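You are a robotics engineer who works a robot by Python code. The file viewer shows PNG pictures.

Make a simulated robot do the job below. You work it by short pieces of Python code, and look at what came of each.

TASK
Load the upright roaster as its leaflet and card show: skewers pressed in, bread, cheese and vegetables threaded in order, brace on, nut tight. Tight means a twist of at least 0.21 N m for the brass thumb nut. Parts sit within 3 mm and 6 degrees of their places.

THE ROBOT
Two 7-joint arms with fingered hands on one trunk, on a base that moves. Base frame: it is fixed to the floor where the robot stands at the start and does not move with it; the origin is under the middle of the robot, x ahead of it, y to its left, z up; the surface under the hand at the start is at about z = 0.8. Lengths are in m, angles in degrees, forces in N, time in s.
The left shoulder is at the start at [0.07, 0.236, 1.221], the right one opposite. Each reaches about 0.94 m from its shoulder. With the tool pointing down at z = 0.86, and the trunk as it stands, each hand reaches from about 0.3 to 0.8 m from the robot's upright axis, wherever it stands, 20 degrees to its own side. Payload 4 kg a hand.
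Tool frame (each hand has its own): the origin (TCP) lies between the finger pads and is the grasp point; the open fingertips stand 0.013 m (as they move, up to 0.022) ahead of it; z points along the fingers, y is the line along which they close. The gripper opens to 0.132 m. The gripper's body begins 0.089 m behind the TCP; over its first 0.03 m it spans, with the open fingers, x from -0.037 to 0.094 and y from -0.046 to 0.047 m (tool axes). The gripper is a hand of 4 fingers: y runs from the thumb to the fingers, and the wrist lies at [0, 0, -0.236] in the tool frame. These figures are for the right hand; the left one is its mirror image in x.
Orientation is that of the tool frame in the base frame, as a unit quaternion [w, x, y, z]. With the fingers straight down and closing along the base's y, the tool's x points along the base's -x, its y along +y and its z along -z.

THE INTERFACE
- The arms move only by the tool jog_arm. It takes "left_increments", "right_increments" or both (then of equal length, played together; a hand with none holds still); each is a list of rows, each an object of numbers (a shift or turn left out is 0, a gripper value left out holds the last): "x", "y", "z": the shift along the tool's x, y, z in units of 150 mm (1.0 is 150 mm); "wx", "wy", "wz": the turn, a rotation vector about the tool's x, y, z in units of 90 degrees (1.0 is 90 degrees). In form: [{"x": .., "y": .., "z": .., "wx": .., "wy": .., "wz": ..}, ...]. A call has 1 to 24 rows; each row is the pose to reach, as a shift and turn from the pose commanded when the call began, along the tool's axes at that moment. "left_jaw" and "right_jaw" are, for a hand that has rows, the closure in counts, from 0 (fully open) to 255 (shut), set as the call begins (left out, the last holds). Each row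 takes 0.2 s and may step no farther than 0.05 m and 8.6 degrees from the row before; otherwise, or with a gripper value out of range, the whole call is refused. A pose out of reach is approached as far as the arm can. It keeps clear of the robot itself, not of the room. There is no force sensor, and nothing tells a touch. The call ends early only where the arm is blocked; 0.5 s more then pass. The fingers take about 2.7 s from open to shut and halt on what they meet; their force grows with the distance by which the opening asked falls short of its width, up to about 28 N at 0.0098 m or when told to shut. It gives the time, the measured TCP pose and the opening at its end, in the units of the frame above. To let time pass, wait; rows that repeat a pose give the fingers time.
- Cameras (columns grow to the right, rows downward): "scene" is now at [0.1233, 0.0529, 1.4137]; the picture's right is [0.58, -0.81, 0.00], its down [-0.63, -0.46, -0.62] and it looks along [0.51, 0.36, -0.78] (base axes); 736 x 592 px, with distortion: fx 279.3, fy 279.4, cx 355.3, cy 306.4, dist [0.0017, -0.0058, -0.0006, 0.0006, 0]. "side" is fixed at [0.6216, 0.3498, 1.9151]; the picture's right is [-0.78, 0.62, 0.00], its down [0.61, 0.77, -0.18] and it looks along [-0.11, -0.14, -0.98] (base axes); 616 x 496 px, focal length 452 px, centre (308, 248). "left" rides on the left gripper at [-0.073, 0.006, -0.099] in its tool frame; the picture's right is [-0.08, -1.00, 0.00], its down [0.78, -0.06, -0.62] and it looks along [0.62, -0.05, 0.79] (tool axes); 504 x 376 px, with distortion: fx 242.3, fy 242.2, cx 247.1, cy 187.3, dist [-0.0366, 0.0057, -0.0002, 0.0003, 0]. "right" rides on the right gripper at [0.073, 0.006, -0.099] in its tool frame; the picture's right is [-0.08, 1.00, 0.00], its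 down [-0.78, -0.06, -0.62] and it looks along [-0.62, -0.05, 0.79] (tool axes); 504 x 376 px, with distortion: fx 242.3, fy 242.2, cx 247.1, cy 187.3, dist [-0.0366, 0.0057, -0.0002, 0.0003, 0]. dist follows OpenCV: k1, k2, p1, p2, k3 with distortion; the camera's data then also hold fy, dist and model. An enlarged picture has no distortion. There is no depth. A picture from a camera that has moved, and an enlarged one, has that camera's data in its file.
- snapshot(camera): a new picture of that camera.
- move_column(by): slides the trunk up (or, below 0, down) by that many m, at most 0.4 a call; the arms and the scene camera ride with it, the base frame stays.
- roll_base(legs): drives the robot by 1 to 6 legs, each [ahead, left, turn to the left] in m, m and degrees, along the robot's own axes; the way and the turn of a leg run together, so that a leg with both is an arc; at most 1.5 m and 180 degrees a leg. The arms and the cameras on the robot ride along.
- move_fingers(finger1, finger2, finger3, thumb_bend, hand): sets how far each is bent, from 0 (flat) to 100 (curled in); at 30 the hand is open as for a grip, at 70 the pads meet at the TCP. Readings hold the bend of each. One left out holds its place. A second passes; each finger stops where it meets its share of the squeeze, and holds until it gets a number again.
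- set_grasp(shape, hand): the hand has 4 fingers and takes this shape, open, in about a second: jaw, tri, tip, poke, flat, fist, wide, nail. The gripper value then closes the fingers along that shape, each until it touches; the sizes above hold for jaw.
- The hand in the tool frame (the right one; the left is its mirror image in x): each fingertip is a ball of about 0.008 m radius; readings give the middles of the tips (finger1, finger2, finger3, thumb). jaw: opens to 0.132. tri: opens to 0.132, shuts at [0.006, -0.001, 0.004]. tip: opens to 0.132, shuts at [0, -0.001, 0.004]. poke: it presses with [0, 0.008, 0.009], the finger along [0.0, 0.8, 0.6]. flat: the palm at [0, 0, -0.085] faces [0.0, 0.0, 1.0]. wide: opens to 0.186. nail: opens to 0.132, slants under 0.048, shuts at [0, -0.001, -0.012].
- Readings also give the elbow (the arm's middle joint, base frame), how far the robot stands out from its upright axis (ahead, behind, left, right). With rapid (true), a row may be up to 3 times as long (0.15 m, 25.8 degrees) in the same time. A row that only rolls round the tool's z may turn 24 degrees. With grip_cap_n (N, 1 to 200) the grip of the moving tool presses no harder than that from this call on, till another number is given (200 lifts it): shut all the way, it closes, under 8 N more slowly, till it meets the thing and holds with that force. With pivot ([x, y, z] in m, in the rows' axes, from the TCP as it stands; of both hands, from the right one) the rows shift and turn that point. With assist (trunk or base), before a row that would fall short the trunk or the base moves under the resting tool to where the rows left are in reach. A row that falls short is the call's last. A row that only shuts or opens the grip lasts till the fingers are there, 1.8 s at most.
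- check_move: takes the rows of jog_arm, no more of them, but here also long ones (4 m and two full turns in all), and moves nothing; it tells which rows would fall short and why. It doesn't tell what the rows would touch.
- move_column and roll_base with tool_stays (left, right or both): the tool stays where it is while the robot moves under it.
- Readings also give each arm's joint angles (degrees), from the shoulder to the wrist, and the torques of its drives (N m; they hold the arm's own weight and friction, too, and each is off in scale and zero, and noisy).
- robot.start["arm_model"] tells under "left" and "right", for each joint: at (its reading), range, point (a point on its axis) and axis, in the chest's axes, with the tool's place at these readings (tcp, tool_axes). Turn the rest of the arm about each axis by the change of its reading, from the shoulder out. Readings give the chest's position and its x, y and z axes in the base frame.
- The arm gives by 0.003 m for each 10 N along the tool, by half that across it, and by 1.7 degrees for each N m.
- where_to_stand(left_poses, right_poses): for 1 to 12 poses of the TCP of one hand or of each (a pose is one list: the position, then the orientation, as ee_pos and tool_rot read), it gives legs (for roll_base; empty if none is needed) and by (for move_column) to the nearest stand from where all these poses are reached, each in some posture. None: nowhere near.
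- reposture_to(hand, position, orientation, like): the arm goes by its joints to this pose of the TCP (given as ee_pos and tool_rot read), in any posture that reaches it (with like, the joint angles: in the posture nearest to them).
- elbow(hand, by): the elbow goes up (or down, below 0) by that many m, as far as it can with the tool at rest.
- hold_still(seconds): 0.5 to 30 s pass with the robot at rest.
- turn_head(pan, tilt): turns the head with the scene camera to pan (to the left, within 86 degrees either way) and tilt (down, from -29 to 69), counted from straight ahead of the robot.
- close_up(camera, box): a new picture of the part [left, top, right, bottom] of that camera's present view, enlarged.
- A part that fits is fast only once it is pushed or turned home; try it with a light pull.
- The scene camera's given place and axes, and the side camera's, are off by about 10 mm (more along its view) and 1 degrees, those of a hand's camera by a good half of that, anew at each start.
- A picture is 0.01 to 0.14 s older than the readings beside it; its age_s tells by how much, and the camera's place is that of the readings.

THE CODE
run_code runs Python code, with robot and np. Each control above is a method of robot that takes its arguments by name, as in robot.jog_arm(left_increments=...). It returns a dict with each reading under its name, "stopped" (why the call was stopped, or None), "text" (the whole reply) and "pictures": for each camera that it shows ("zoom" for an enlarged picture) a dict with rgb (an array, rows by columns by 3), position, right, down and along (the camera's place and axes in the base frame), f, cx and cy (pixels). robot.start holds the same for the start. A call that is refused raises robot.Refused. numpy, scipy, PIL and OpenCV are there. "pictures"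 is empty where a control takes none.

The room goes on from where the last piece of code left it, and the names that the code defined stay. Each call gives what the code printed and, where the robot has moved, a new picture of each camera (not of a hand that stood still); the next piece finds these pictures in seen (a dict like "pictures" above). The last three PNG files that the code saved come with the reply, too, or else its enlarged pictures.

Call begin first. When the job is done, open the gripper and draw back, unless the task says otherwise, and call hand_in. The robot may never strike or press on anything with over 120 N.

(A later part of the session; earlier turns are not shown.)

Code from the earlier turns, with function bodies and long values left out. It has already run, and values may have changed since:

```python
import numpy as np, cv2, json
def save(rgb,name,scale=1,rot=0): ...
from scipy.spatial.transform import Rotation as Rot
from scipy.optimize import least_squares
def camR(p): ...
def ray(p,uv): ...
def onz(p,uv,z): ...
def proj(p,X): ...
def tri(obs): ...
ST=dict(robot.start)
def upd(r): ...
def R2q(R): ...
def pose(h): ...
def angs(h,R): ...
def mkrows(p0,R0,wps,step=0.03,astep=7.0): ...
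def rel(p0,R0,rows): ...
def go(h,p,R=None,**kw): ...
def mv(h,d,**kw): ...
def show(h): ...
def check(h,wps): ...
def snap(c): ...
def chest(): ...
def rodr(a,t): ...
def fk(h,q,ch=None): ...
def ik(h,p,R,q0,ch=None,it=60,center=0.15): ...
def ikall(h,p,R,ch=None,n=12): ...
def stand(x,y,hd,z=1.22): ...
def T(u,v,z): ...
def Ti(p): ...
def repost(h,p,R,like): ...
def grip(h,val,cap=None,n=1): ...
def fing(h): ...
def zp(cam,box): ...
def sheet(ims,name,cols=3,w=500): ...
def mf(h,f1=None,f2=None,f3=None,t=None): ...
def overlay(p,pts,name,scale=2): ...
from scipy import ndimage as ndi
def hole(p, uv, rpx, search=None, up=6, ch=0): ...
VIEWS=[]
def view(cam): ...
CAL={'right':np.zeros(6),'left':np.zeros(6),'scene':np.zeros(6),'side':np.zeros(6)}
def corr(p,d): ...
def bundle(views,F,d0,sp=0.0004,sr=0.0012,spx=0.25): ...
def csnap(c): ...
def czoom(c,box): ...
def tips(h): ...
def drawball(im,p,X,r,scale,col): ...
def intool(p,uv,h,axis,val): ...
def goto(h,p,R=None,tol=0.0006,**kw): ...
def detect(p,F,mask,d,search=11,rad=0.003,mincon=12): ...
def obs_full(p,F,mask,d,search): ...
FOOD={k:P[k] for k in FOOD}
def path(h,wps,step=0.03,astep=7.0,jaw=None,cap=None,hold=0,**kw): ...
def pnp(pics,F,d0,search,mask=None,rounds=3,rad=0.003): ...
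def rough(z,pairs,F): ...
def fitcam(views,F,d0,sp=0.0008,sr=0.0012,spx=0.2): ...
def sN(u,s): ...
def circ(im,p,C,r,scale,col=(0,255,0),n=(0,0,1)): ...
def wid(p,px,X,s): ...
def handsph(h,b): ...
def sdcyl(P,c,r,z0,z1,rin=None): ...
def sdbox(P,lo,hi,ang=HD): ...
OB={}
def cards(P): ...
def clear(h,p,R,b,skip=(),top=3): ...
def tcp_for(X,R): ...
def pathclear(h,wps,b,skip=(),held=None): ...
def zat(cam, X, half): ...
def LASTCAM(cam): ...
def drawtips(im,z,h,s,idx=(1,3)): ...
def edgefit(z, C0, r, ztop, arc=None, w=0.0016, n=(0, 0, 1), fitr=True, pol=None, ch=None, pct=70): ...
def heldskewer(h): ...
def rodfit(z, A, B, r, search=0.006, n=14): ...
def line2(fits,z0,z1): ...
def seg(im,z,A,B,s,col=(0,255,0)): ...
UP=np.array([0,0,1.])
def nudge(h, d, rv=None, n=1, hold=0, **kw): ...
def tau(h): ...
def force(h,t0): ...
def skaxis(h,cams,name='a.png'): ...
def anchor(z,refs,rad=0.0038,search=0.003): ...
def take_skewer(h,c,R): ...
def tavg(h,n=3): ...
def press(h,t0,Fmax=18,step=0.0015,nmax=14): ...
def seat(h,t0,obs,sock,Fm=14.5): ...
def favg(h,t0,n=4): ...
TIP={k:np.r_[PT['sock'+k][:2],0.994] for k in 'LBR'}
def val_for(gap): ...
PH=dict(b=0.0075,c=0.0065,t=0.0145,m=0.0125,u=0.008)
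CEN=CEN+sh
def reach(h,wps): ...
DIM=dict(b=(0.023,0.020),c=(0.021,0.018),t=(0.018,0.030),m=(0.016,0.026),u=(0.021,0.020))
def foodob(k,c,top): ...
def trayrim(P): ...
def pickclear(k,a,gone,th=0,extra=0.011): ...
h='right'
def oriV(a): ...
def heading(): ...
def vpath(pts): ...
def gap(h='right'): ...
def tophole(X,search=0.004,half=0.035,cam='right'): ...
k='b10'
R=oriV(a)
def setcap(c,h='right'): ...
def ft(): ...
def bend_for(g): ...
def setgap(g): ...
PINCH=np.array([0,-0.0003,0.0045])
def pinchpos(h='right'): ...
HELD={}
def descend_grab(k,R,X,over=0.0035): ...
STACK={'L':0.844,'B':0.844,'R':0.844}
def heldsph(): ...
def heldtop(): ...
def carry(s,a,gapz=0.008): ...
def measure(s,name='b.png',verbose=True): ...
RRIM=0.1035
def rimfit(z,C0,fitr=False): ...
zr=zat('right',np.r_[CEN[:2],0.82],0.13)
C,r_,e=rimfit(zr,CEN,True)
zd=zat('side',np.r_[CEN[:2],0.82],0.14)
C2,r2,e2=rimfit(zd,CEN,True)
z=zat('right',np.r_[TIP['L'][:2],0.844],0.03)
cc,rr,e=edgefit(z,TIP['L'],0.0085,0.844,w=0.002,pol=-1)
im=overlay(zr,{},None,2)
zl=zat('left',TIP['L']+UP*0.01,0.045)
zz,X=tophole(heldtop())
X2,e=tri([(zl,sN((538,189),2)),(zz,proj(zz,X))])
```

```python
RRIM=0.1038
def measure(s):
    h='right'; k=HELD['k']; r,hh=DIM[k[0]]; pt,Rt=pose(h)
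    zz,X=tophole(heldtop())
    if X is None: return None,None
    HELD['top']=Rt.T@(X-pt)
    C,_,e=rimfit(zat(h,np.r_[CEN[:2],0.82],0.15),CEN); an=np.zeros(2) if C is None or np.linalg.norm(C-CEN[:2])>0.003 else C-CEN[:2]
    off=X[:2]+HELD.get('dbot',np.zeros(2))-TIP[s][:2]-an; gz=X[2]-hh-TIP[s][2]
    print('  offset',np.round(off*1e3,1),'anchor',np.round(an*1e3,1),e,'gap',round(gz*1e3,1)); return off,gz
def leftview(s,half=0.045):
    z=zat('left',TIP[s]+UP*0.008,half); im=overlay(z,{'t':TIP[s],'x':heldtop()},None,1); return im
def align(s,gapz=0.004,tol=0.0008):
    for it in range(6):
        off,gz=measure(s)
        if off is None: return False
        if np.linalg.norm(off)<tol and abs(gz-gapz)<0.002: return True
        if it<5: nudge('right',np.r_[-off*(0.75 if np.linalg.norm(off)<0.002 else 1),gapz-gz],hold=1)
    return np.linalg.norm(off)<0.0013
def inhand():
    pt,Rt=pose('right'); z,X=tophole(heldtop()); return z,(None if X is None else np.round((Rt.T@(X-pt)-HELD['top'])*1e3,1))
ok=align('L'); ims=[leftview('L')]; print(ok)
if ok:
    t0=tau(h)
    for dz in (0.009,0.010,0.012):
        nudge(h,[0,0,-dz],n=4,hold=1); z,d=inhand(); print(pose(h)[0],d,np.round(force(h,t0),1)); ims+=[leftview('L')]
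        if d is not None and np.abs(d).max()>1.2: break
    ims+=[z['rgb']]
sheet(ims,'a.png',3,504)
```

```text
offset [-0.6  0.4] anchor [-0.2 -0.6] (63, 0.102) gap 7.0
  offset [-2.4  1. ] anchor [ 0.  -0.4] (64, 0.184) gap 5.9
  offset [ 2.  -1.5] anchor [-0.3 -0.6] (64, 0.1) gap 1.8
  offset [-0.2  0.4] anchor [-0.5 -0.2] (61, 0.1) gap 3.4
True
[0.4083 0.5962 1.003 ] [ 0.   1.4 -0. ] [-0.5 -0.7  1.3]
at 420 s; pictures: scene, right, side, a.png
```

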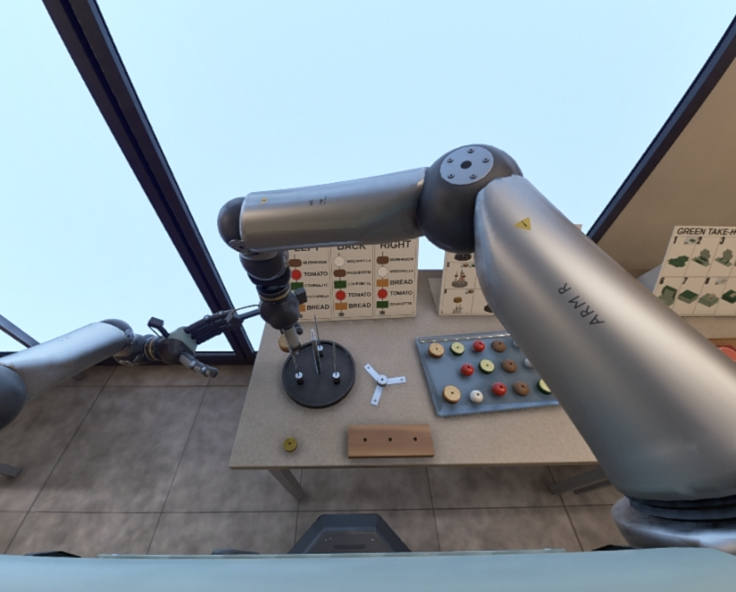

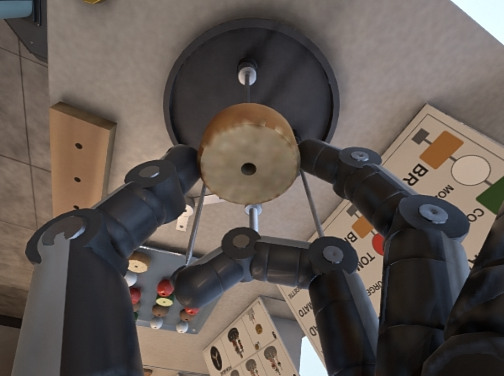

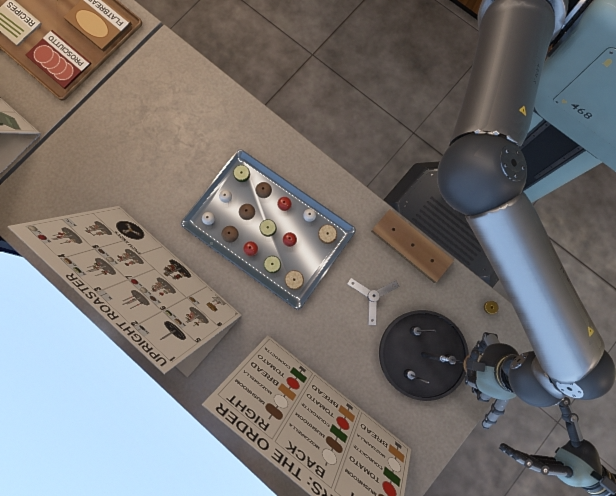

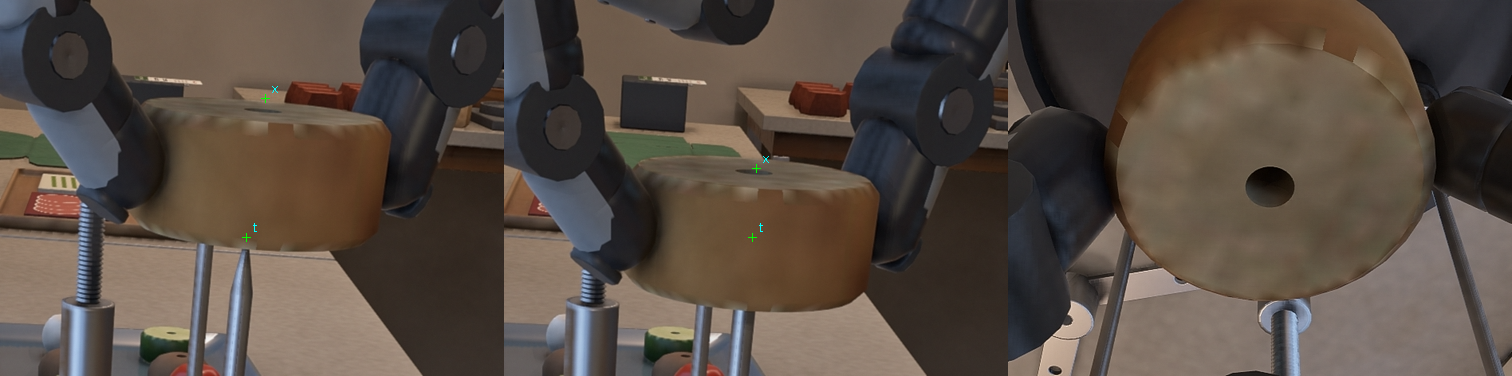

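```python
r=robot.snapshot(camera='right'); print([k for k in r.keys()][:8], r.get('right_ee_pos'), ST['right_ee_pos'])
Ms=[(p['tool'][1].T@(np.array(p['position'])-p['tool'][0]),p['tool'][1].T@camR(p)) for p in VIEWS]
TM=np.mean([m[0] for m in Ms],0); print(TM,np.std([m[0] for m in Ms],0)); RM_=Rot.from_matrix(np.array([m[1] for m in Ms])).mean().as_matrix()
dcal=CAL['right']; TMc=TM+RM_@dcal[:3]; RMc=RM_@Rot.from_rotvec(dcal[3:]).as_matrix()
def toolof(z):
    Rt=camR(z)@RMc.T; return np.array(z['position'])-Rt@TMc,Rt
def holeinhand(search=0.004):
    z=zat('right',heldtop(),0.035); pt,Rt=toolof(z); Xe=pt+Rt@HELD['top']; dep=(Xe-z['position'])@z['along']
    hh=hole(z,proj(z,Xe),0.003*z['f']/dep,search*z['f']/dep)
    if hh is None or hh['err']>0.06 or hh['con']<25: return z,None,None
    o,v=ray(z,hh['uv']); ot,vt=Rt.T@(o-pt),Rt.T@v; Xt=ot+vt*(HELD['top'][2]-ot[2])/vt[2]
    return z,Xt,pt+Rt@Xt
z,Xt,X=holeinhand(); HELD['top']=Xt; print(Xt); ims=[]
for dz in (0.012,0.014):
    nudge(h,[0,0,-dz],n=4,hold=1); z,Xt,X=holeinhand(); print(pose(h)[0],None if Xt is None else np.round((Xt-HELD['top'])*1e3,1),np.round(force(h,t0),1)); ims+=[leftview('L'),z['rgb']]
sheet(ims,'a.png',2,600)
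```

```text
['stopped', 'text', 'taken', 'pictures'] None [0.4083, 0.5962, 1.003]
[ 0.0728  0.0055 -0.0977] [0.001  0.001  0.0007]
[ 0.0002 -0.0003 -0.0031]
[0.4083 0.5956 0.9917] [ 0. -0.  0.] [-0.2 -0.4  0.4]
[0.408 0.597 0.977] [-0.7 -0.2  0. ] [-0.9 -0.7  1. ]
at 423 s; pictures: scene, right, side, a.png
```

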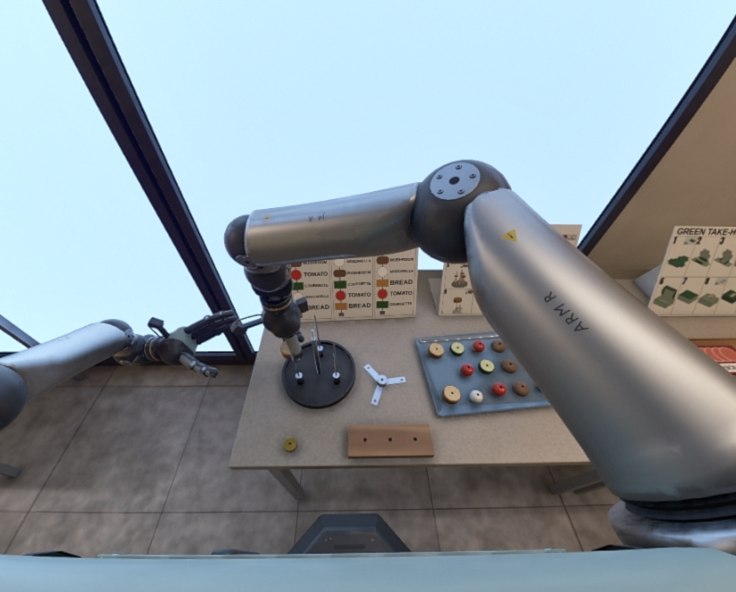

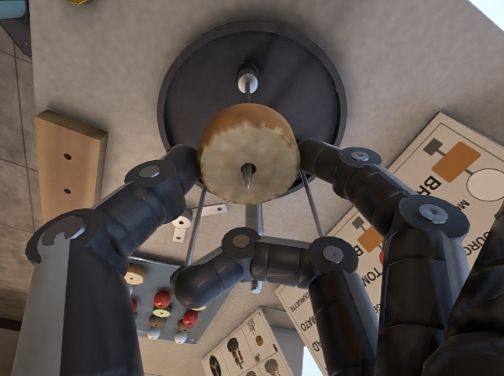

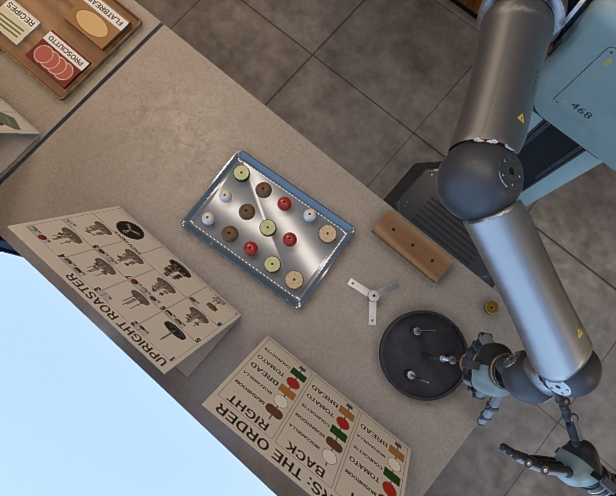

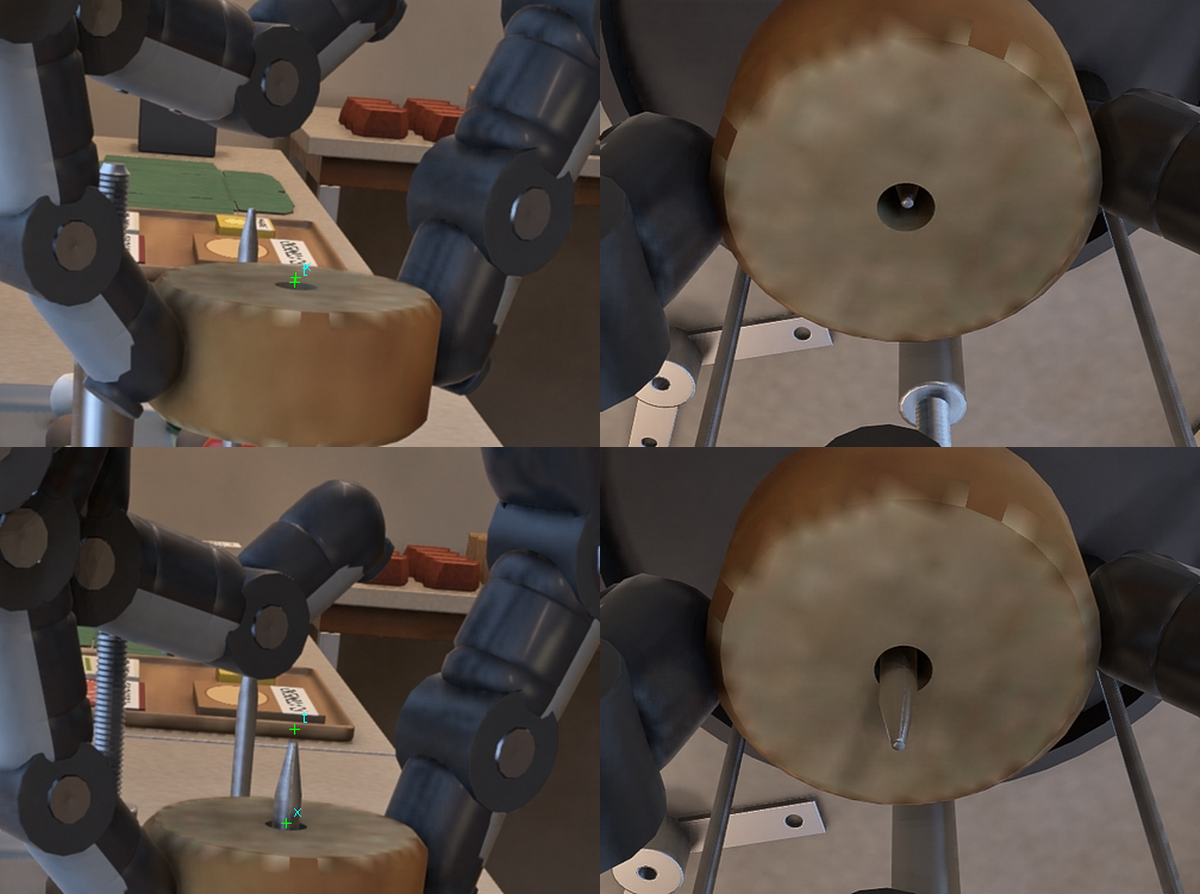

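```python
TM=np.array([0.073,0.006,-0.0988]); TMc=TM+RM_@dcal[:3]
t0=tau(h)
for i in range(2):
    dz=(pose(h)[0][2]-0.931)/(2-i); nudge(h,[0,0,-dz],n=5,hold=1); print(pose(h)[0],np.round(force(h,t0),1))
ims=[zat('left',np.r_[TIP['L'][:2],0.97],0.09)['rgb'],snap('right')['rgb']]
setgap(0.056); upd(robot.hold_still(seconds=0.7)); print(ft())
nudge(h,[0,0,0.115],n=8)
ims+=[zat('left',np.r_[TIP['L'][:2],0.86],0.06)['rgb']]; sheet(ims,'a.png',3,600)
```

```text
[0.4083 0.5981 0.9549] [-0.2 -1.   0.5]
[0.4067 0.5961 0.9315] [ 0.4 -0.2  0. ]
('fingers', [2.0, 53.0, 100.0, 53.0], [-0.0001, 0.0367, 0.0047], [-0.0006, -0.0381, 0.0027], np.float64(57.8), 426.9)
at 429 s; pictures: scene, right, side, a.png
```

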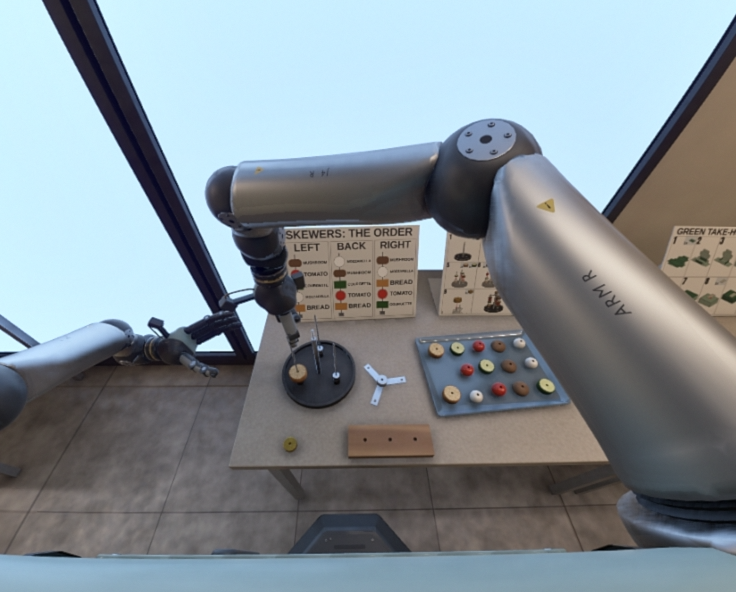

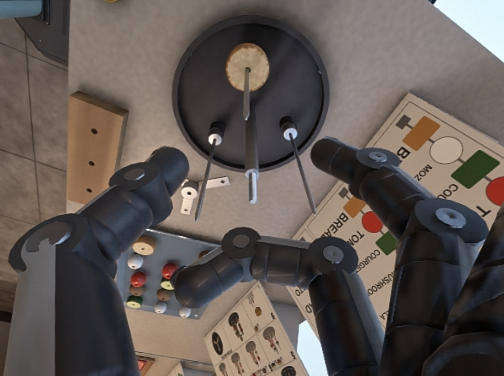

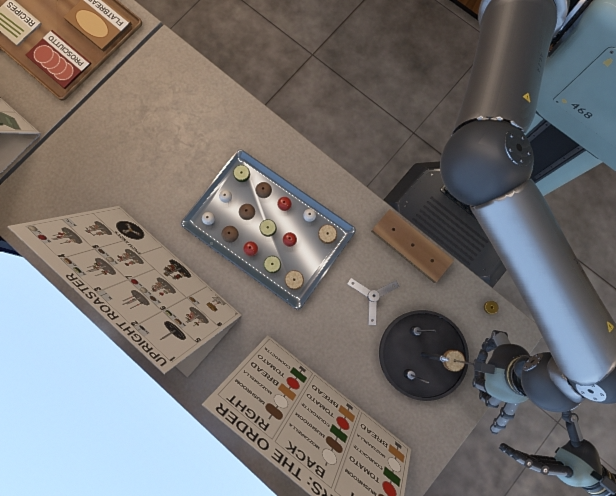

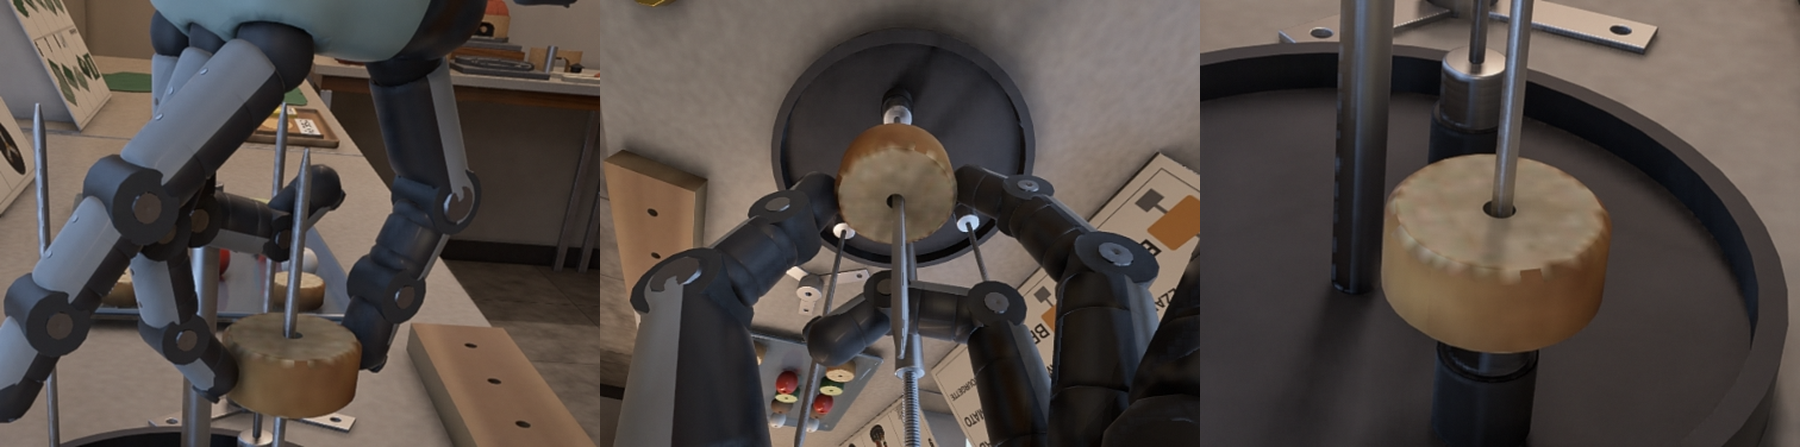

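```python
STACK['L']=0.864; GONE=['b10']; LOADED={'L':['b'],'B':[],'R':[]}
OB['stackL']=lambda P: sdcyl(P,TIP['L'],0.023,0.844,STACK['L'])
OB['stackB']=lambda P: sdcyl(P,TIP['B'],0.023,0.844,STACK['B'])
OB['stackR']=lambda P: sdcyl(P,TIP['R'],0.023,0.844,STACK['R'])
ZEQ=dict(b=0.5,c=0.5,t=0.5,m=0.5,u=0.65)
def silh(z,C,r):
    # centre of the outline of a round piece, in pixels
    img=np.asarray(z['rgb']).astype(np.float32); img=np.stack([ndi.gaussian_filter(img[...,c],1.0) for c in range(3)],-1); H,W=img.shape[:2]
    img=np.log(img+12); u=proj(z,C); rp=r*z['f']/((C-z['position'])@z['along']); ab=np.array([rp,rp*0.96]); w=0.2
    for it in range(3):
        P=[]
        for a in np.linspace(0,2*np.pi,72,endpoint=False):
            ss=np.linspace(1-w,1+w,61); uv=u+np.outer(ss,ab*[np.cos(a),np.sin(a)])
            if uv.min()<1 or uv[:,0].max()>W-2 or uv[:,1].max()>H-2: continue
            pr=np.stack([ndi.map_coordinates(img[...,c],[uv[:,1],uv[:,0]],order=1) for c in range(3)],1); g=np.linalg.norm(np.gradient(pr,axis=0),axis=1); P.append(uv[g[1:-1].argmax()+1])
        P=np.array(P); s=least_squares(lambda x:(np.hypot((P[:,0]-x[0])/x[2],(P[:,1]-x[1])/x[3])-1)*rp,np.r_[u,ab],loss='cauchy'); u,ab=s.x[:2],s.x[2:]; w=0.08
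    return u,ab,float(np.median(np.abs(s.fun)))
def bestpick(k,lo=100,hi=340):
    o=[(pickclear(k,a,GONE)[0],a) for a in range(lo,hi+1,5)]; return sorted(o,reverse=True)
def pick(k,a,over=0.0035):
    h='right'; r,hh=DIM[k[0]]; R=oriV(a); X=FOOD[k].copy(); ph=PH[k[0]]; pg=tcp_for(X-UP*ph,R); p0=pose(h)[0]; a0=heading(); mid=T(0.54,0.28,1.05)
    pts=[(mid,a0+(a-a0)*0.4),(np.r_[(0.7*pg+0.3*mid)[:2],0.96],a0+(a-a0)*0.9),(pg+UP*0.06,a)] if Ti(p0)[1]>0.3 else [(pg+UP*0.07,a)]
    wps=vpath(pts); setgap(2*r+0.011); b=ST['right_bend']; c,e=pathclear(h,wps,b,skip=['tray','table'])
    if c<10 or not reach(h,wps) or not path(h,wps,step=0.035): return False
    def look(X):
        z,X2=tophole(X,half=0.04)
        if X2 is None: save(z['rgb'],'a.png',2); return z,None,None
        pt,Rt=toolof(z); dd=X2-UP*ph-(pt+Rt@PINCH); dd[2]=0.5*(dd[2]+X2[2]-ph-(pinchpos()[2]-0.001)); return z,X2,dd
    z,X,dd=look(X)
    if X is None: return False
    pt,Rt=pose(h); rv=np.degrees(Rot.from_matrix(R@Rt.T).as_rotvec()); nudge(h,dd+UP*0.018,rv=rv,n=3,hold=1)
    z,X,dd=look(X)
    if X is None: return False
    nudge(h,dd+UP*0.0007,n=4,hold=1)
    for it in range(5):
        z,X,dd=look(X)
        if X is None: return False
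        print('  piece - pinch',np.round(dd*1e3,1))
        if (np.hypot(*dd[:2])<0.0008 and abs(dd[2])<0.0012) or it==4: break
        nudge(h,dd*[0.8,0.8,0.7],hold=1)
    pt,Rt=toolof(z); zt=PINCH[2]-ph-dd[2]; o,v=ray(z,proj(z,X)); ot,vt=Rt.T@(o-pt),Rt.T@v; top0=ot+vt*(zt-ot[2])/vt[2]
    HELD.clear(); HELD.update(k=k,top=top0.copy()); ims=[np.array(z['rgb'])]
    if k[0] in 'tmu':
        u,ab,e=silh(z,X-UP*hh*ZEQ[k[0]],r); rel0=(proj(z,X)-u)/z['f']; cv2.ellipse(ims[0],(int(u[0]),int(u[1])),(int(ab[0]),int(ab[1])),0,0,360,(0,255,0),1)
    setgap(2*r+0.003); setgap(2*r-over); print('  grip',ft())
    nudge(h,[0,0,0.010],n=3); nudge(h,[0,0,0.05],n=4)
    z,Xt,Xw=holeinhand(0.006); ims.append(np.array(z['rgb']))
    if Xt is None: sheet(ims,'a.png',2,600); print('piece not seen in hand'); return False
    print('  top moved in hand',np.round((Xt-top0)*1e3,1)); HELD['top']=Xt; HELD['tilt']=np.zeros(2)
    if k[0] in 'tmu':
        pt,Rt=toolof(z); C=pt+Rt@(top0+[0,0,hh*ZEQ[k[0]]]); u,ab,e=silh(z,C,r); cv2.ellipse(ims[1],(int(u[0]),int(u[1])),(int(ab[0]),int(ab[1])),0,0,360,(0,255,0),1)
        drel=(proj(z,Xw)-u)/z['f']-rel0; X2=onz(z,proj(z,Xw)-drel*z['f'],Xw[2]); dt=(Rt.T@(Xw-X2))[:2]; HELD['tilt']=dt/(hh*ZEQ[k[0]]); print('  tilt in hand deg',np.round(np.degrees(HELD['tilt']),1),'fit',round(e,2))
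    HELD['ims']=ims; OB.pop(k); GONE.append(k); return True
def heldbot_t():
    hh=DIM[HELD['k'][0]][1]; return HELD['top']+np.r_[-HELD['tilt']*hh,hh]
def measure(s):
    z,Xt,X=holeinhand()
    if Xt is None: return None,None
    HELD['top']=Xt; pt,Rt=toolof(z); B=pt+Rt@heldbot_t()
    z2=zat('right',np.r_[CEN[:2],0.82],0.15); C,rr,e=rimfit(z2,CEN); sh=z2['position']-z['position']
    an=np.zeros(2) if C is None or np.linalg.norm(C-CEN[:2])>0.004 else C-CEN[:2]-sh[:2]
    off=B[:2]-TIP[s][:2]-an; gz=0.5*(B[2]+(pose('right')[0]+pose('right')[1]@heldbot_t())[2]-0.001)-TIP[s][2]
    print('  offset',np.round(off*1e3,1),'anchor',np.round(an*1e3,1),e,'gap',round(gz*1e3,1)); return off,gz
def carry(s,a,gapz=0.007):
    h='right'; R=oriV(a); ax=R@np.r_[HELD['tilt'],-1]; ax/=np.linalg.norm(ax); Rf=Rot.from_rotvec(np.cross(ax,UP)).as_matrix()@R
    p1=TIP[s]+UP*(gapz+0.001)-Rf@heldbot_t(); p0=pose(h)[0]; a0=heading(); mid=T(0.54,0.30,1.055)
    wps=vpath([(np.r_[(0.6*p0+0.4*mid)[:2],1.0],a0+(a-a0)*0.4),(mid,a0+(a-a0)*0.8),(np.r_[p1[:2],1.055],a)])+[(p1+UP*0.01,Rf)]
    c,e=pathclear(h,wps,ST['right_bend'],held=heldsph(),skip=['tray','table'])
    if c<6 or not reach(h,wps): return False
    return path(h,wps,step=0.03,astep=7) and go(h,p1,Rf,step=0.006,hold=1)
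def thread(s):
    h='right'; k=HELD['k']; r,hh=DIM[k[0]]; ims=HELD['ims']
    def fail(m): print(m); ims.append(leftview(s)); ims.append(zat(h,heldtop(),0.04)['rgb']); sheet(ims,'a.png',3,450); return False
    if not align(s,0.0045): return fail('not aligned')
    ims.append(leftview(s)); ref=HELD['top'].copy(); t0=tau(h)
    for dz in (0.007,0.005,hh-0.0105):
        nudge(h,[0,0,-dz],n=max(3,int(dz/0.003)),hold=1); z,Xt,X=holeinhand(); d=None if Xt is None else (Xt-ref)*1e3; F=force(h,t0); print('  in',None if d is None else np.round(d[:2],1),np.round(F,1))
        if d is None or np.abs(d).max()>1.3 or F[2]>6: return fail('piece moved in hand')
    ims.append(z['rgb'])
    zb=(pose(h)[0]+pose(h)[1]@heldbot_t())[2]-0.001; drop=min(pose(h)[0][2]-0.920,zb-STACK[s]-0.0015)
    nudge(h,[0,0,-drop],n=max(2,int(drop/0.005)),hold=1); print('  lowered to',pose(h)[0][2],'slide mm',round((zb-drop-STACK[s])*1e3),np.round(force(h,t0),1))
    ims.append(zat('left',np.r_[TIP[s][:2],0.95],0.08)['rgb'])
    setgap(2*r+0.010); upd(robot.hold_still(seconds=0.6)); nudge(h,[0,0,1.045-pose(h)[0][2]],n=8)
    STACK[s]+=hh; LOADED[s].append(k[0]); z=zat('left',np.r_[TIP[s][:2],STACK[s]-0.01],0.07); im=overlay(z,{},None,1); circ(im,z,np.r_[TIP[s][:2],STACK[s]],0.005,1); ims.append(im)
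    sheet(ims,'a.png',3,450); return True
print(bestpick('b20')[:3])
ok=pick('b20',140) and carry('B',150) and thread('B'); print(ok)
```

```text
[(7.7, 140), (7.4, 135), (7.2, 230)]
clear [(28.5, 'post', 'f2_2', 6), (46.1, 'b20', 'f2_2', 48), (48.9, 'skL', 'f2_2', 0), (58.8, 'skB', 'f1_2', 13)] ikerr 0.0 margin 10 elbow z 1.307
  piece - pinch [ 0.7 -0.2 -0.3]
  grip ('fingers', [2.0, 57.0, 100.0, 57.0], [-0.0003, 0.0308, 0.0051], [-0.0003, -0.0321, 0.004], np.float64(45.9), 437.4)
  top moved in hand [0.5 0.7 0. ]
clear [(20.0, 'skB', 'held', 48), (32.8, 'post', 'held', 48), (61.2, 'skR', 'held', 37), (62.7, 'c21', 'held', 0)] ikerr 0.0 margin 8 elbow z 1.323
  offset [ 0.6 -1.1] anchor [ 0.3 -0.5] (76, 0.107) gap 6.7
  offset [0.6 0.5] anchor [-0.7 -0.9] (73, 0.188) gap 4.8
  in [0. 0.] [-0.1 -0.2 -0.1]
  in [0.1 0. ] [-0.2 -0.2  1. ]
  in [8.1 1.9] [-0.1  0.   0.8]
piece moved in hand
False
at 449 s; pictures: scene, right, side, a.png
```

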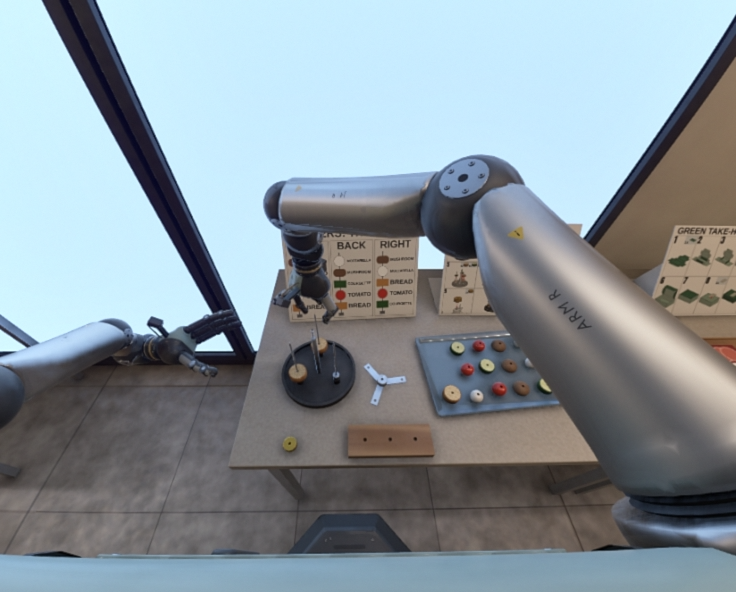

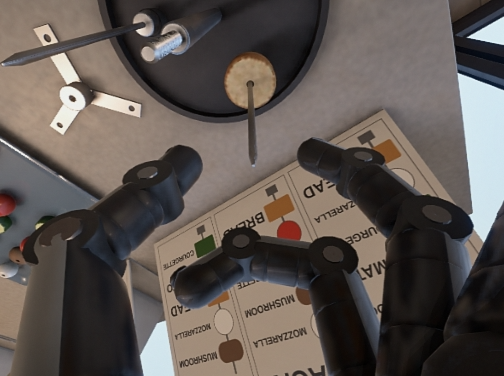

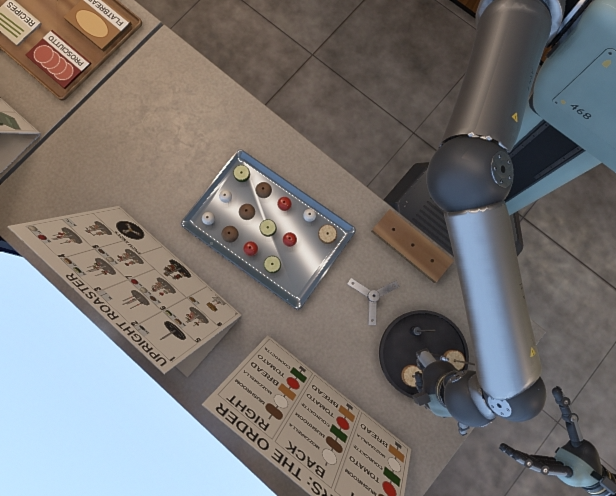

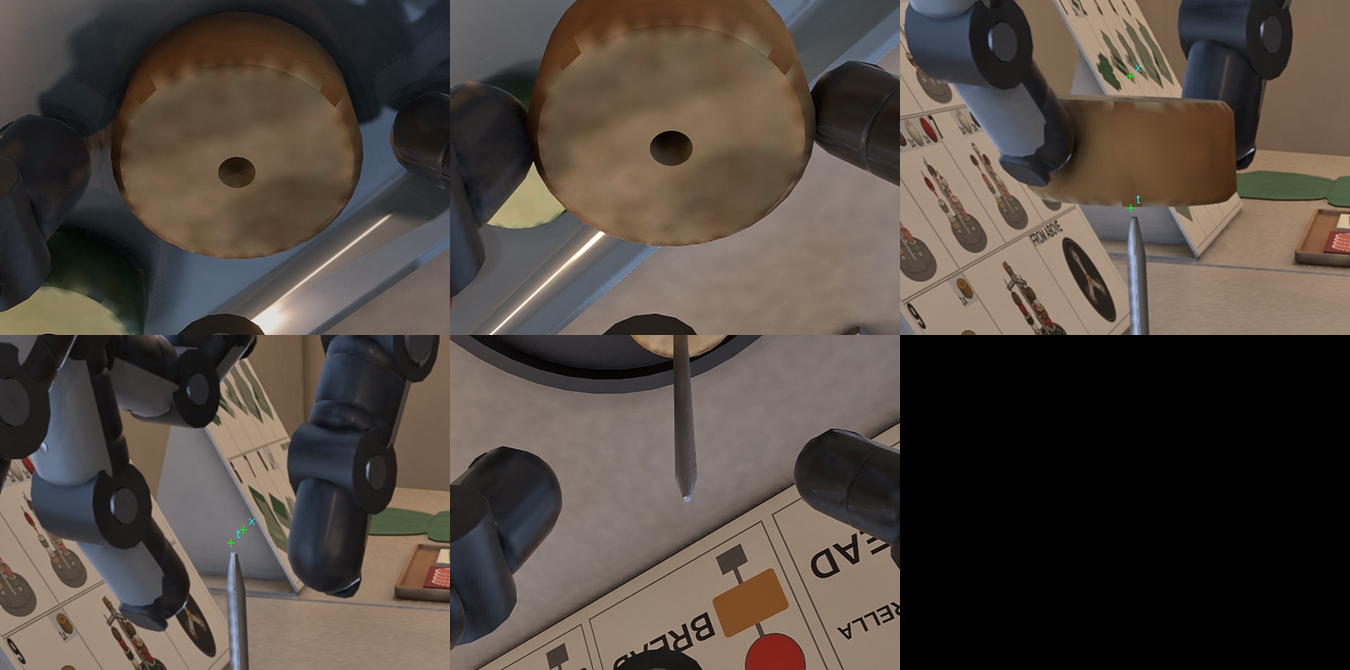

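```python
print(ft()); setgap(0.056); nudge(h,[0,0,1.045-pose(h)[0][2]],n=5)
STACK['B']+=0.02; LOADED['B'].append('b')
def squeeze(d,over=0.0065):
    setgap(d+0.003)
    for i in range(3):
        setgap(d-over-0.0015*i); g=gap(); print('  grip',ft())
        if g<d-0.0012: break
import inspect
def pick(k,a,over=0.0065):
    h='right'; r,hh=DIM[k[0]]; R=oriV(a); X=FOOD[k].copy(); ph=PH[k[0]]; pg=tcp_for(X-UP*ph,R); p0=pose(h)[0]; a0=heading(); mid=T(0.54,0.28,1.05)
    pts=[(mid,a0+(a-a0)*0.4),(np.r_[(0.7*pg+0.3*mid)[:2],0.96],a0+(a-a0)*0.9),(pg+UP*0.06,a)] if Ti(p0)[1]>0.3 else [(pg+UP*0.07,a)]
    wps=vpath(pts); setgap(2*r+0.011); b=ST['right_bend']; c,e=pathclear(h,wps,b,skip=['tray','table'])
    if c<10 or not reach(h,wps) or not path(h,wps,step=0.035): return False
    def look(X):
        z,X2=tophole(X,half=0.04)
        if X2 is None: save(z['rgb'],'a.png',2); return z,None,None
        pt,Rt=toolof(z); dd=X2-UP*ph-(pt+Rt@PINCH); dd[2]=0.5*(dd[2]+X2[2]-ph-(pinchpos()[2]-0.001)); return z,X2,dd
    z,X,dd=look(X)
    if X is None: return False
    pt,Rt=pose(h); rv=np.degrees(Rot.from_matrix(R@Rt.T).as_rotvec()); nudge(h,dd+UP*0.018,rv=rv,n=3,hold=1)
    z,X,dd=look(X)
    if X is None: return False
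    nudge(h,dd+UP*0.0007,n=4,hold=1)
    for it in range(5):
        z,X,dd=look(X)
        if X is None: return False
        print('  piece - pinch',np.round(dd*1e3,1))
        if (np.hypot(*dd[:2])<0.0008 and abs(dd[2])<0.0012) or it==4: break
        nudge(h,dd*[0.8,0.8,0.7],hold=1)
    pt,Rt=toolof(z); zt=PINCH[2]-ph-dd[2]; o,v=ray(z,proj(z,X)); ot,vt=Rt.T@(o-pt),Rt.T@v; top0=ot+vt*(zt-ot[2])/vt[2]
    HELD.clear(); HELD.update(k=k,top=top0.copy()); ims=[np.array(z['rgb'])]
    if k[0] in 'tmu':
        u,ab,e=silh(z,X-UP*hh*ZEQ[k[0]],r); rel0=(proj(z,X)-u)/z['f']; cv2.ellipse(ims[0],(int(u[0]),int(u[1])),(int(ab[0]),int(ab[1])),0,0,360,(0,255,0),1)
    squeeze(2*r,over)
    nudge(h,[0,0,0.008],n=3); upd(robot.hold_still(seconds=0.5)); z,Xa,_=holeinhand(0.006)
    if Xa is None or np.abs(Xa-top0).max()>0.004: sheet(ims+[z['rgb']],'a.png',2,600); print('piece not held well',Xa); return False
    upd(robot.hold_still(seconds=1.5)); z,Xt,Xw=holeinhand(0.006)
    if Xt is None or np.abs(Xt-Xa).max()>0.0004: sheet(ims+[z['rgb']],'a.png',2,600); print('piece creeps',Xt,Xa); return False
    nudge(h,[0,0,0.052],n=4)
    z,Xt,Xw=holeinhand(0.006); ims.append(np.array(z['rgb']))
    if Xt is None: sheet(ims,'a.png',2,600); print('piece not seen in hand'); return False
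    print('  top moved in hand',np.round((Xt-top0)*1e3,1),'creep',np.round((Xt-Xa)*1e3,2)); HELD['top']=Xt; HELD['tilt']=np.zeros(2)
    if k[0] in 'tmu':
        pt,Rt=toolof(z); C=pt+Rt@(top0+[0,0,hh*ZEQ[k[0]]]); u,ab,e=silh(z,C,r); cv2.ellipse(ims[1],(int(u[0]),int(u[1])),(int(ab[0]),int(ab[1])),0,0,360,(0,255,0),1)
        drel=(proj(z,Xw)-u)/z['f']-rel0; X2=onz(z,proj(z,Xw)-drel*z['f'],Xw[2]); dt=(Rt.T@(Xw-X2))[:2]; HELD['tilt']=dt/(hh*ZEQ[k[0]]); print('  tilt in hand deg',np.round(np.degrees(HELD['tilt']),1),'fit',round(e,2))
    HELD['ims']=ims; OB.pop(k); GONE.append(k); return True
save(zat('left',np.r_[CEN[:2],0.86],0.1)['rgb'],'b.png',1.5)
print(bestpick('c12',200,340)[:4],bestpick('c04',200,340)[:3],bestpick('c21',200,340)[:3])
ok=pick('c12',240); print(ok); sheet(HELD['ims'],'a.png',2,500)
```

```text
('fingers', [2.0, 57.0, 100.0, 57.0], [-0.0003, 0.0308, 0.0051], [-0.0002, -0.0311, 0.0032], np.float64(44.9), 449.4)
[(13.5, 325), (12.4, 330), (9.5, 335), (9.0, 240)] [(3.8, 310), (3.4, 240), (2.7, 305)] [(10.7, 330), (10.0, 220), (9.2, 215)]
clear [(40.4, 'skB', 'f2_2', 2), (43.3, 't22', 'th_2', 55), (46.8, 'post', 'f1_2', 11), (50.3, 't11', 'f2_2', 53)] ikerr 0.0 margin 11 elbow z 1.312
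  piece - pinch [-1.   0.8 -2.8]
  piece - pinch [ 0.  -1.1 -0.1]
  piece - pinch [-0.1 -0.1 -0. ]
  grip ('fingers', [2.0, 58.0, 100.0, 59.0], [-0.0002, 0.0268, 0.006], [-0.0006, -0.0284, 0.0043], np.float64(38.2), 462.5)
  top moved in hand [-0.2  1.3  0. ] creep [-0.03  0.    0.  ]
True
at 467 s; pictures: scene, right, side, b.png, a.png
```

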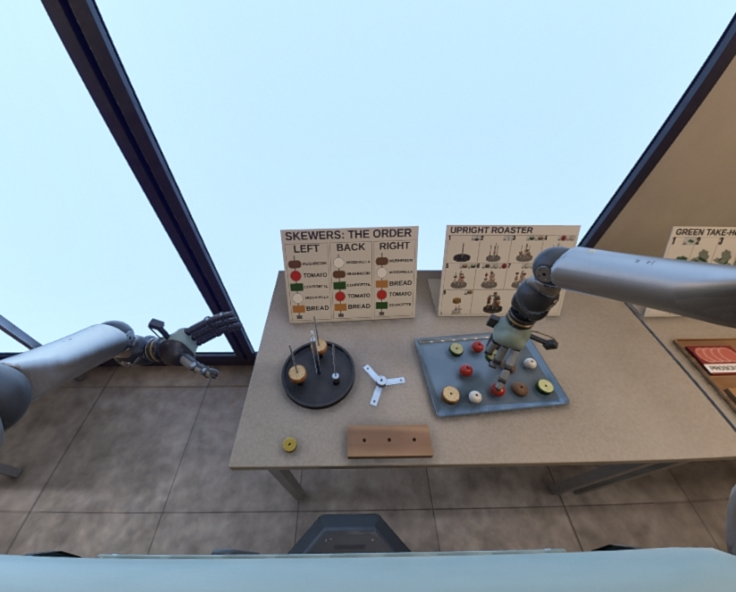

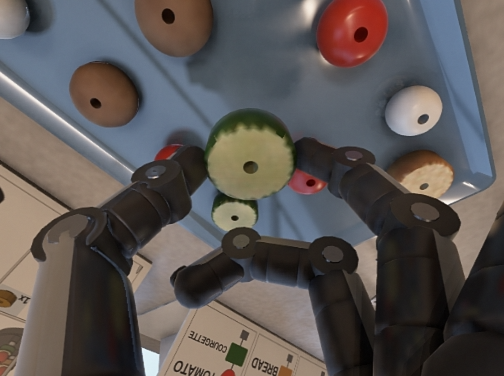

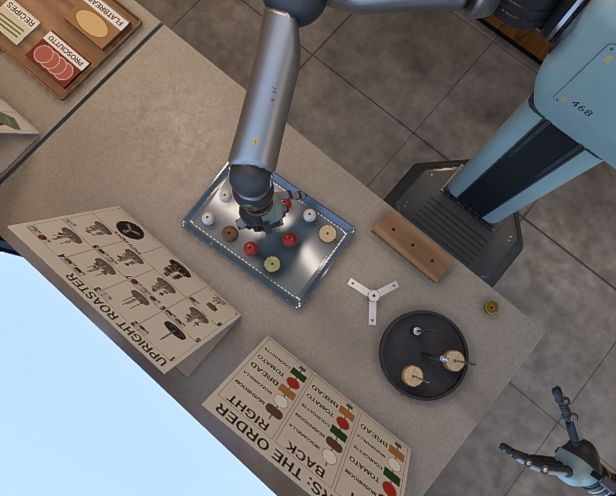

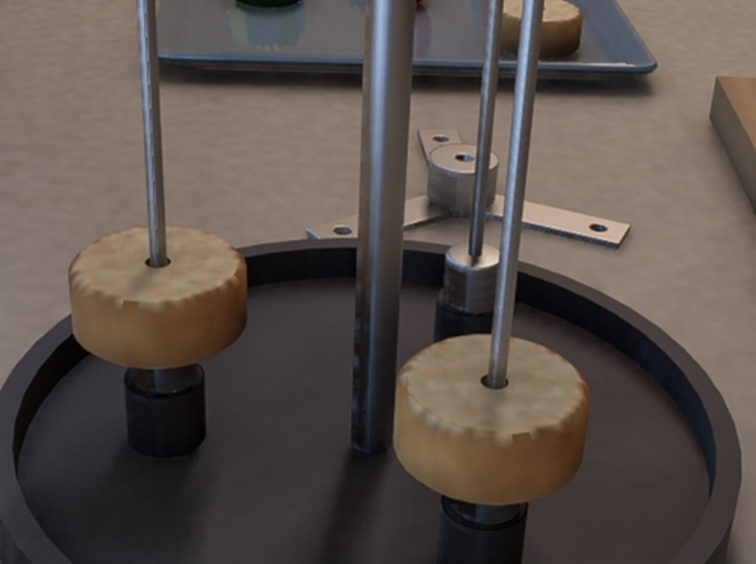

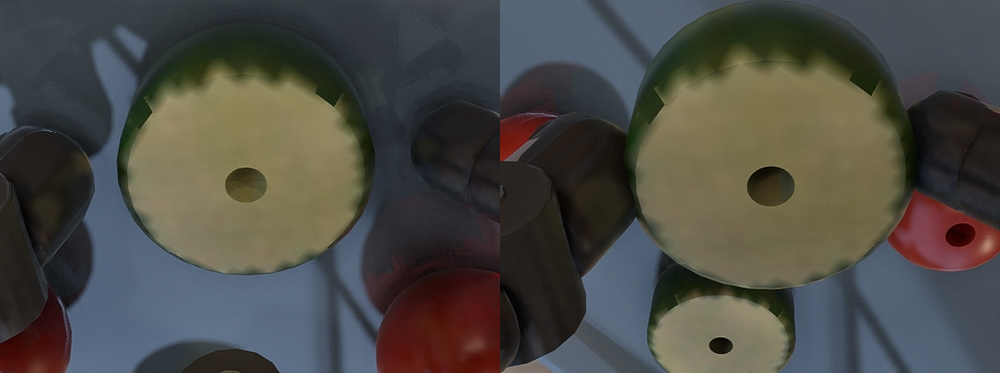

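```python
PINCH=np.array([0,0.0006,0.0045])
ok=carry('R',240) and thread('R'); print(ok,LOADED)
```

```text
clear [(19.3, 'skR', 'held', 52), (33.4, 'post', 'held', 52), (49.3, 't11', 'held', 0), (56.9, 't22', 'held', 0)] ikerr 0.0 margin 9 elbow z 1.32
  offset [-1.   1.1] anchor [-0.1 -0.2] (82, 0.103) gap 8.4
  offset [-0.1 -1.4] anchor [ 0.3 -0.2] (81, 0.327) gap 3.8
  offset [-0.   1.3] anchor [ 0.1 -2.1] (80, 0.111) gap 6.3
  offset [-0.5 -0. ] anchor [ 0.2 -0.9] (80, 0.103) gap 5.6
  in [ 0. -0.] [ 1.   0.2 -1.7]
  in [ 0. -0.] [ 0.2  0.1 -0.7]
  in [ 0. -0.] [ 0.4 -0.  -2.8]
  lowered to 0.9214 slide mm 59 [ 1.4  0.1 -2.8]
True {'L': ['b'], 'B': ['b'], 'R': ['c']}
at 484 s; pictures: scene, right, side, a.png
```

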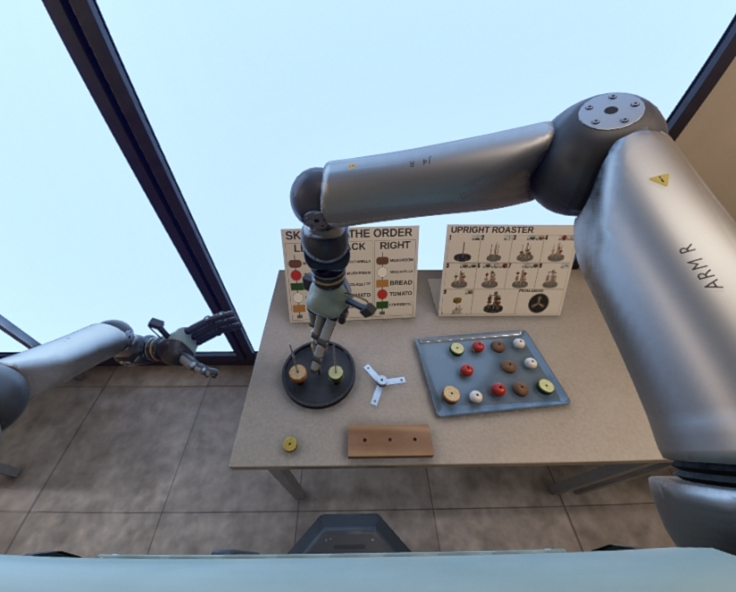

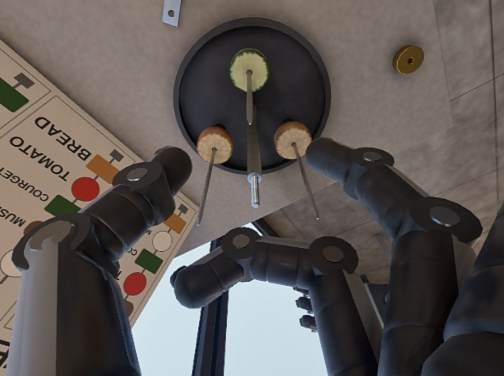

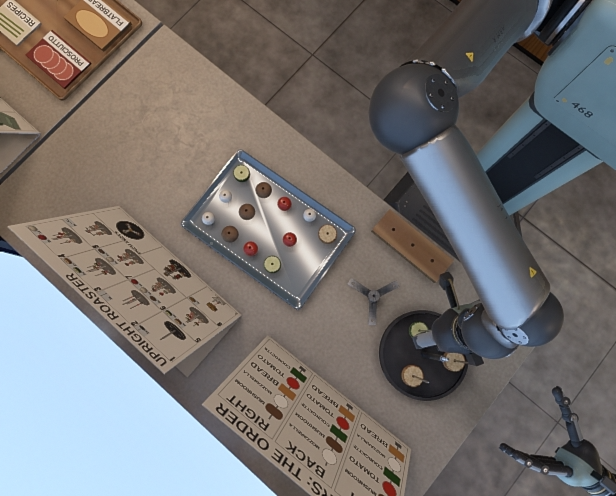

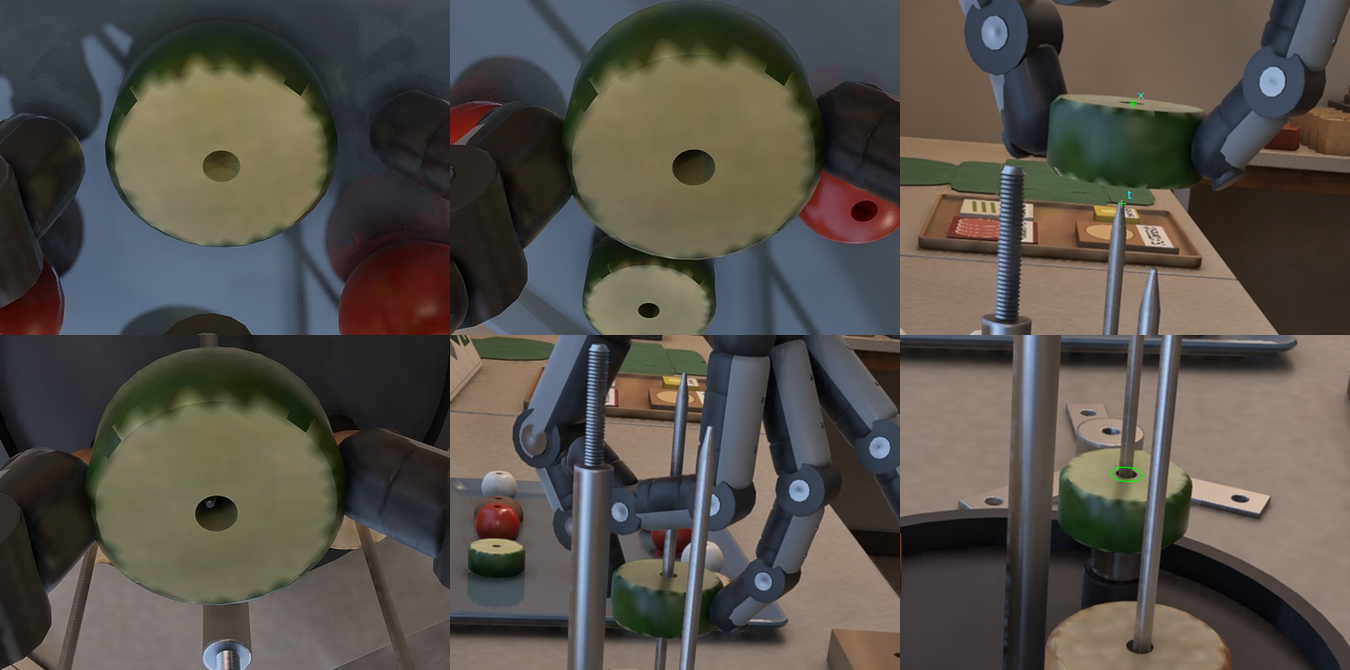

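```python
SH={'L':120,'B':150,'R':240}
def choose(t,s):
    o=[]
    for k in FOOD:
        if k[0]==t and k not in GONE:
            for c,a in bestpick(k,105,300): o.append((min(c,11)-abs(a-SH[s])*0.012,c,k,a))
    o.sort(reverse=True); print('choice',[(c,k,a) for _,c,k,a in o[:3]]); return o[0][2],o[0][3]
k,a=choose('m','L'); ok=pick(k,a); print(ok)
if ok:
    sheet(HELD['ims'],'a.png',2,600)
    ok=carry('L',120); print(ok)
    if ok: measure('L'); save(leftview('L'),'b.png',2)
```

```text
choice [(11.4, 'm14', 245), (9.6, 'm24', 130), (12.8, 'm14', 250)]
clear [(41.3, 'skR', 'f2_2', 0), (42.4, 'm14', 'f2_2', 61), (75.2, 'u13', 'f2_2', 55), (98.6, 't02', 'f2_2', 50)] ikerr 0.0 margin 12 elbow z 1.302
  piece - pinch [ 2.5 -0.2 -0.8]
  piece - pinch [ 0.4 -0.1 -0.7]
  grip ('fingers', [2.0, 60.0, 100.0, 62.0], [-0.0001, 0.0238, 0.0057], [-0.0004, -0.0218, 0.0036], np.float64(28.6), 494.4)
  top moved in hand [0.1 2.7 0. ] creep [-0.01  0.02  0.  ]
  tilt in hand deg [-0.2  3.6] fit 0.29
True
clear [(18.3, 'skL', 'held', 74), (32.5, 'post', 'held', 66), (42.9, 'skR', 'held', 61), (59.4, 'm24', 'th_2', 0)] ikerr 0.0 margin 6 elbow z 1.313
True
  offset [-0.3  1.6] anchor [ 0.9 -0.7] (76, 0.191) gap 8.5
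at 506 s; pictures: scene, right, side, a.png, b.png
```

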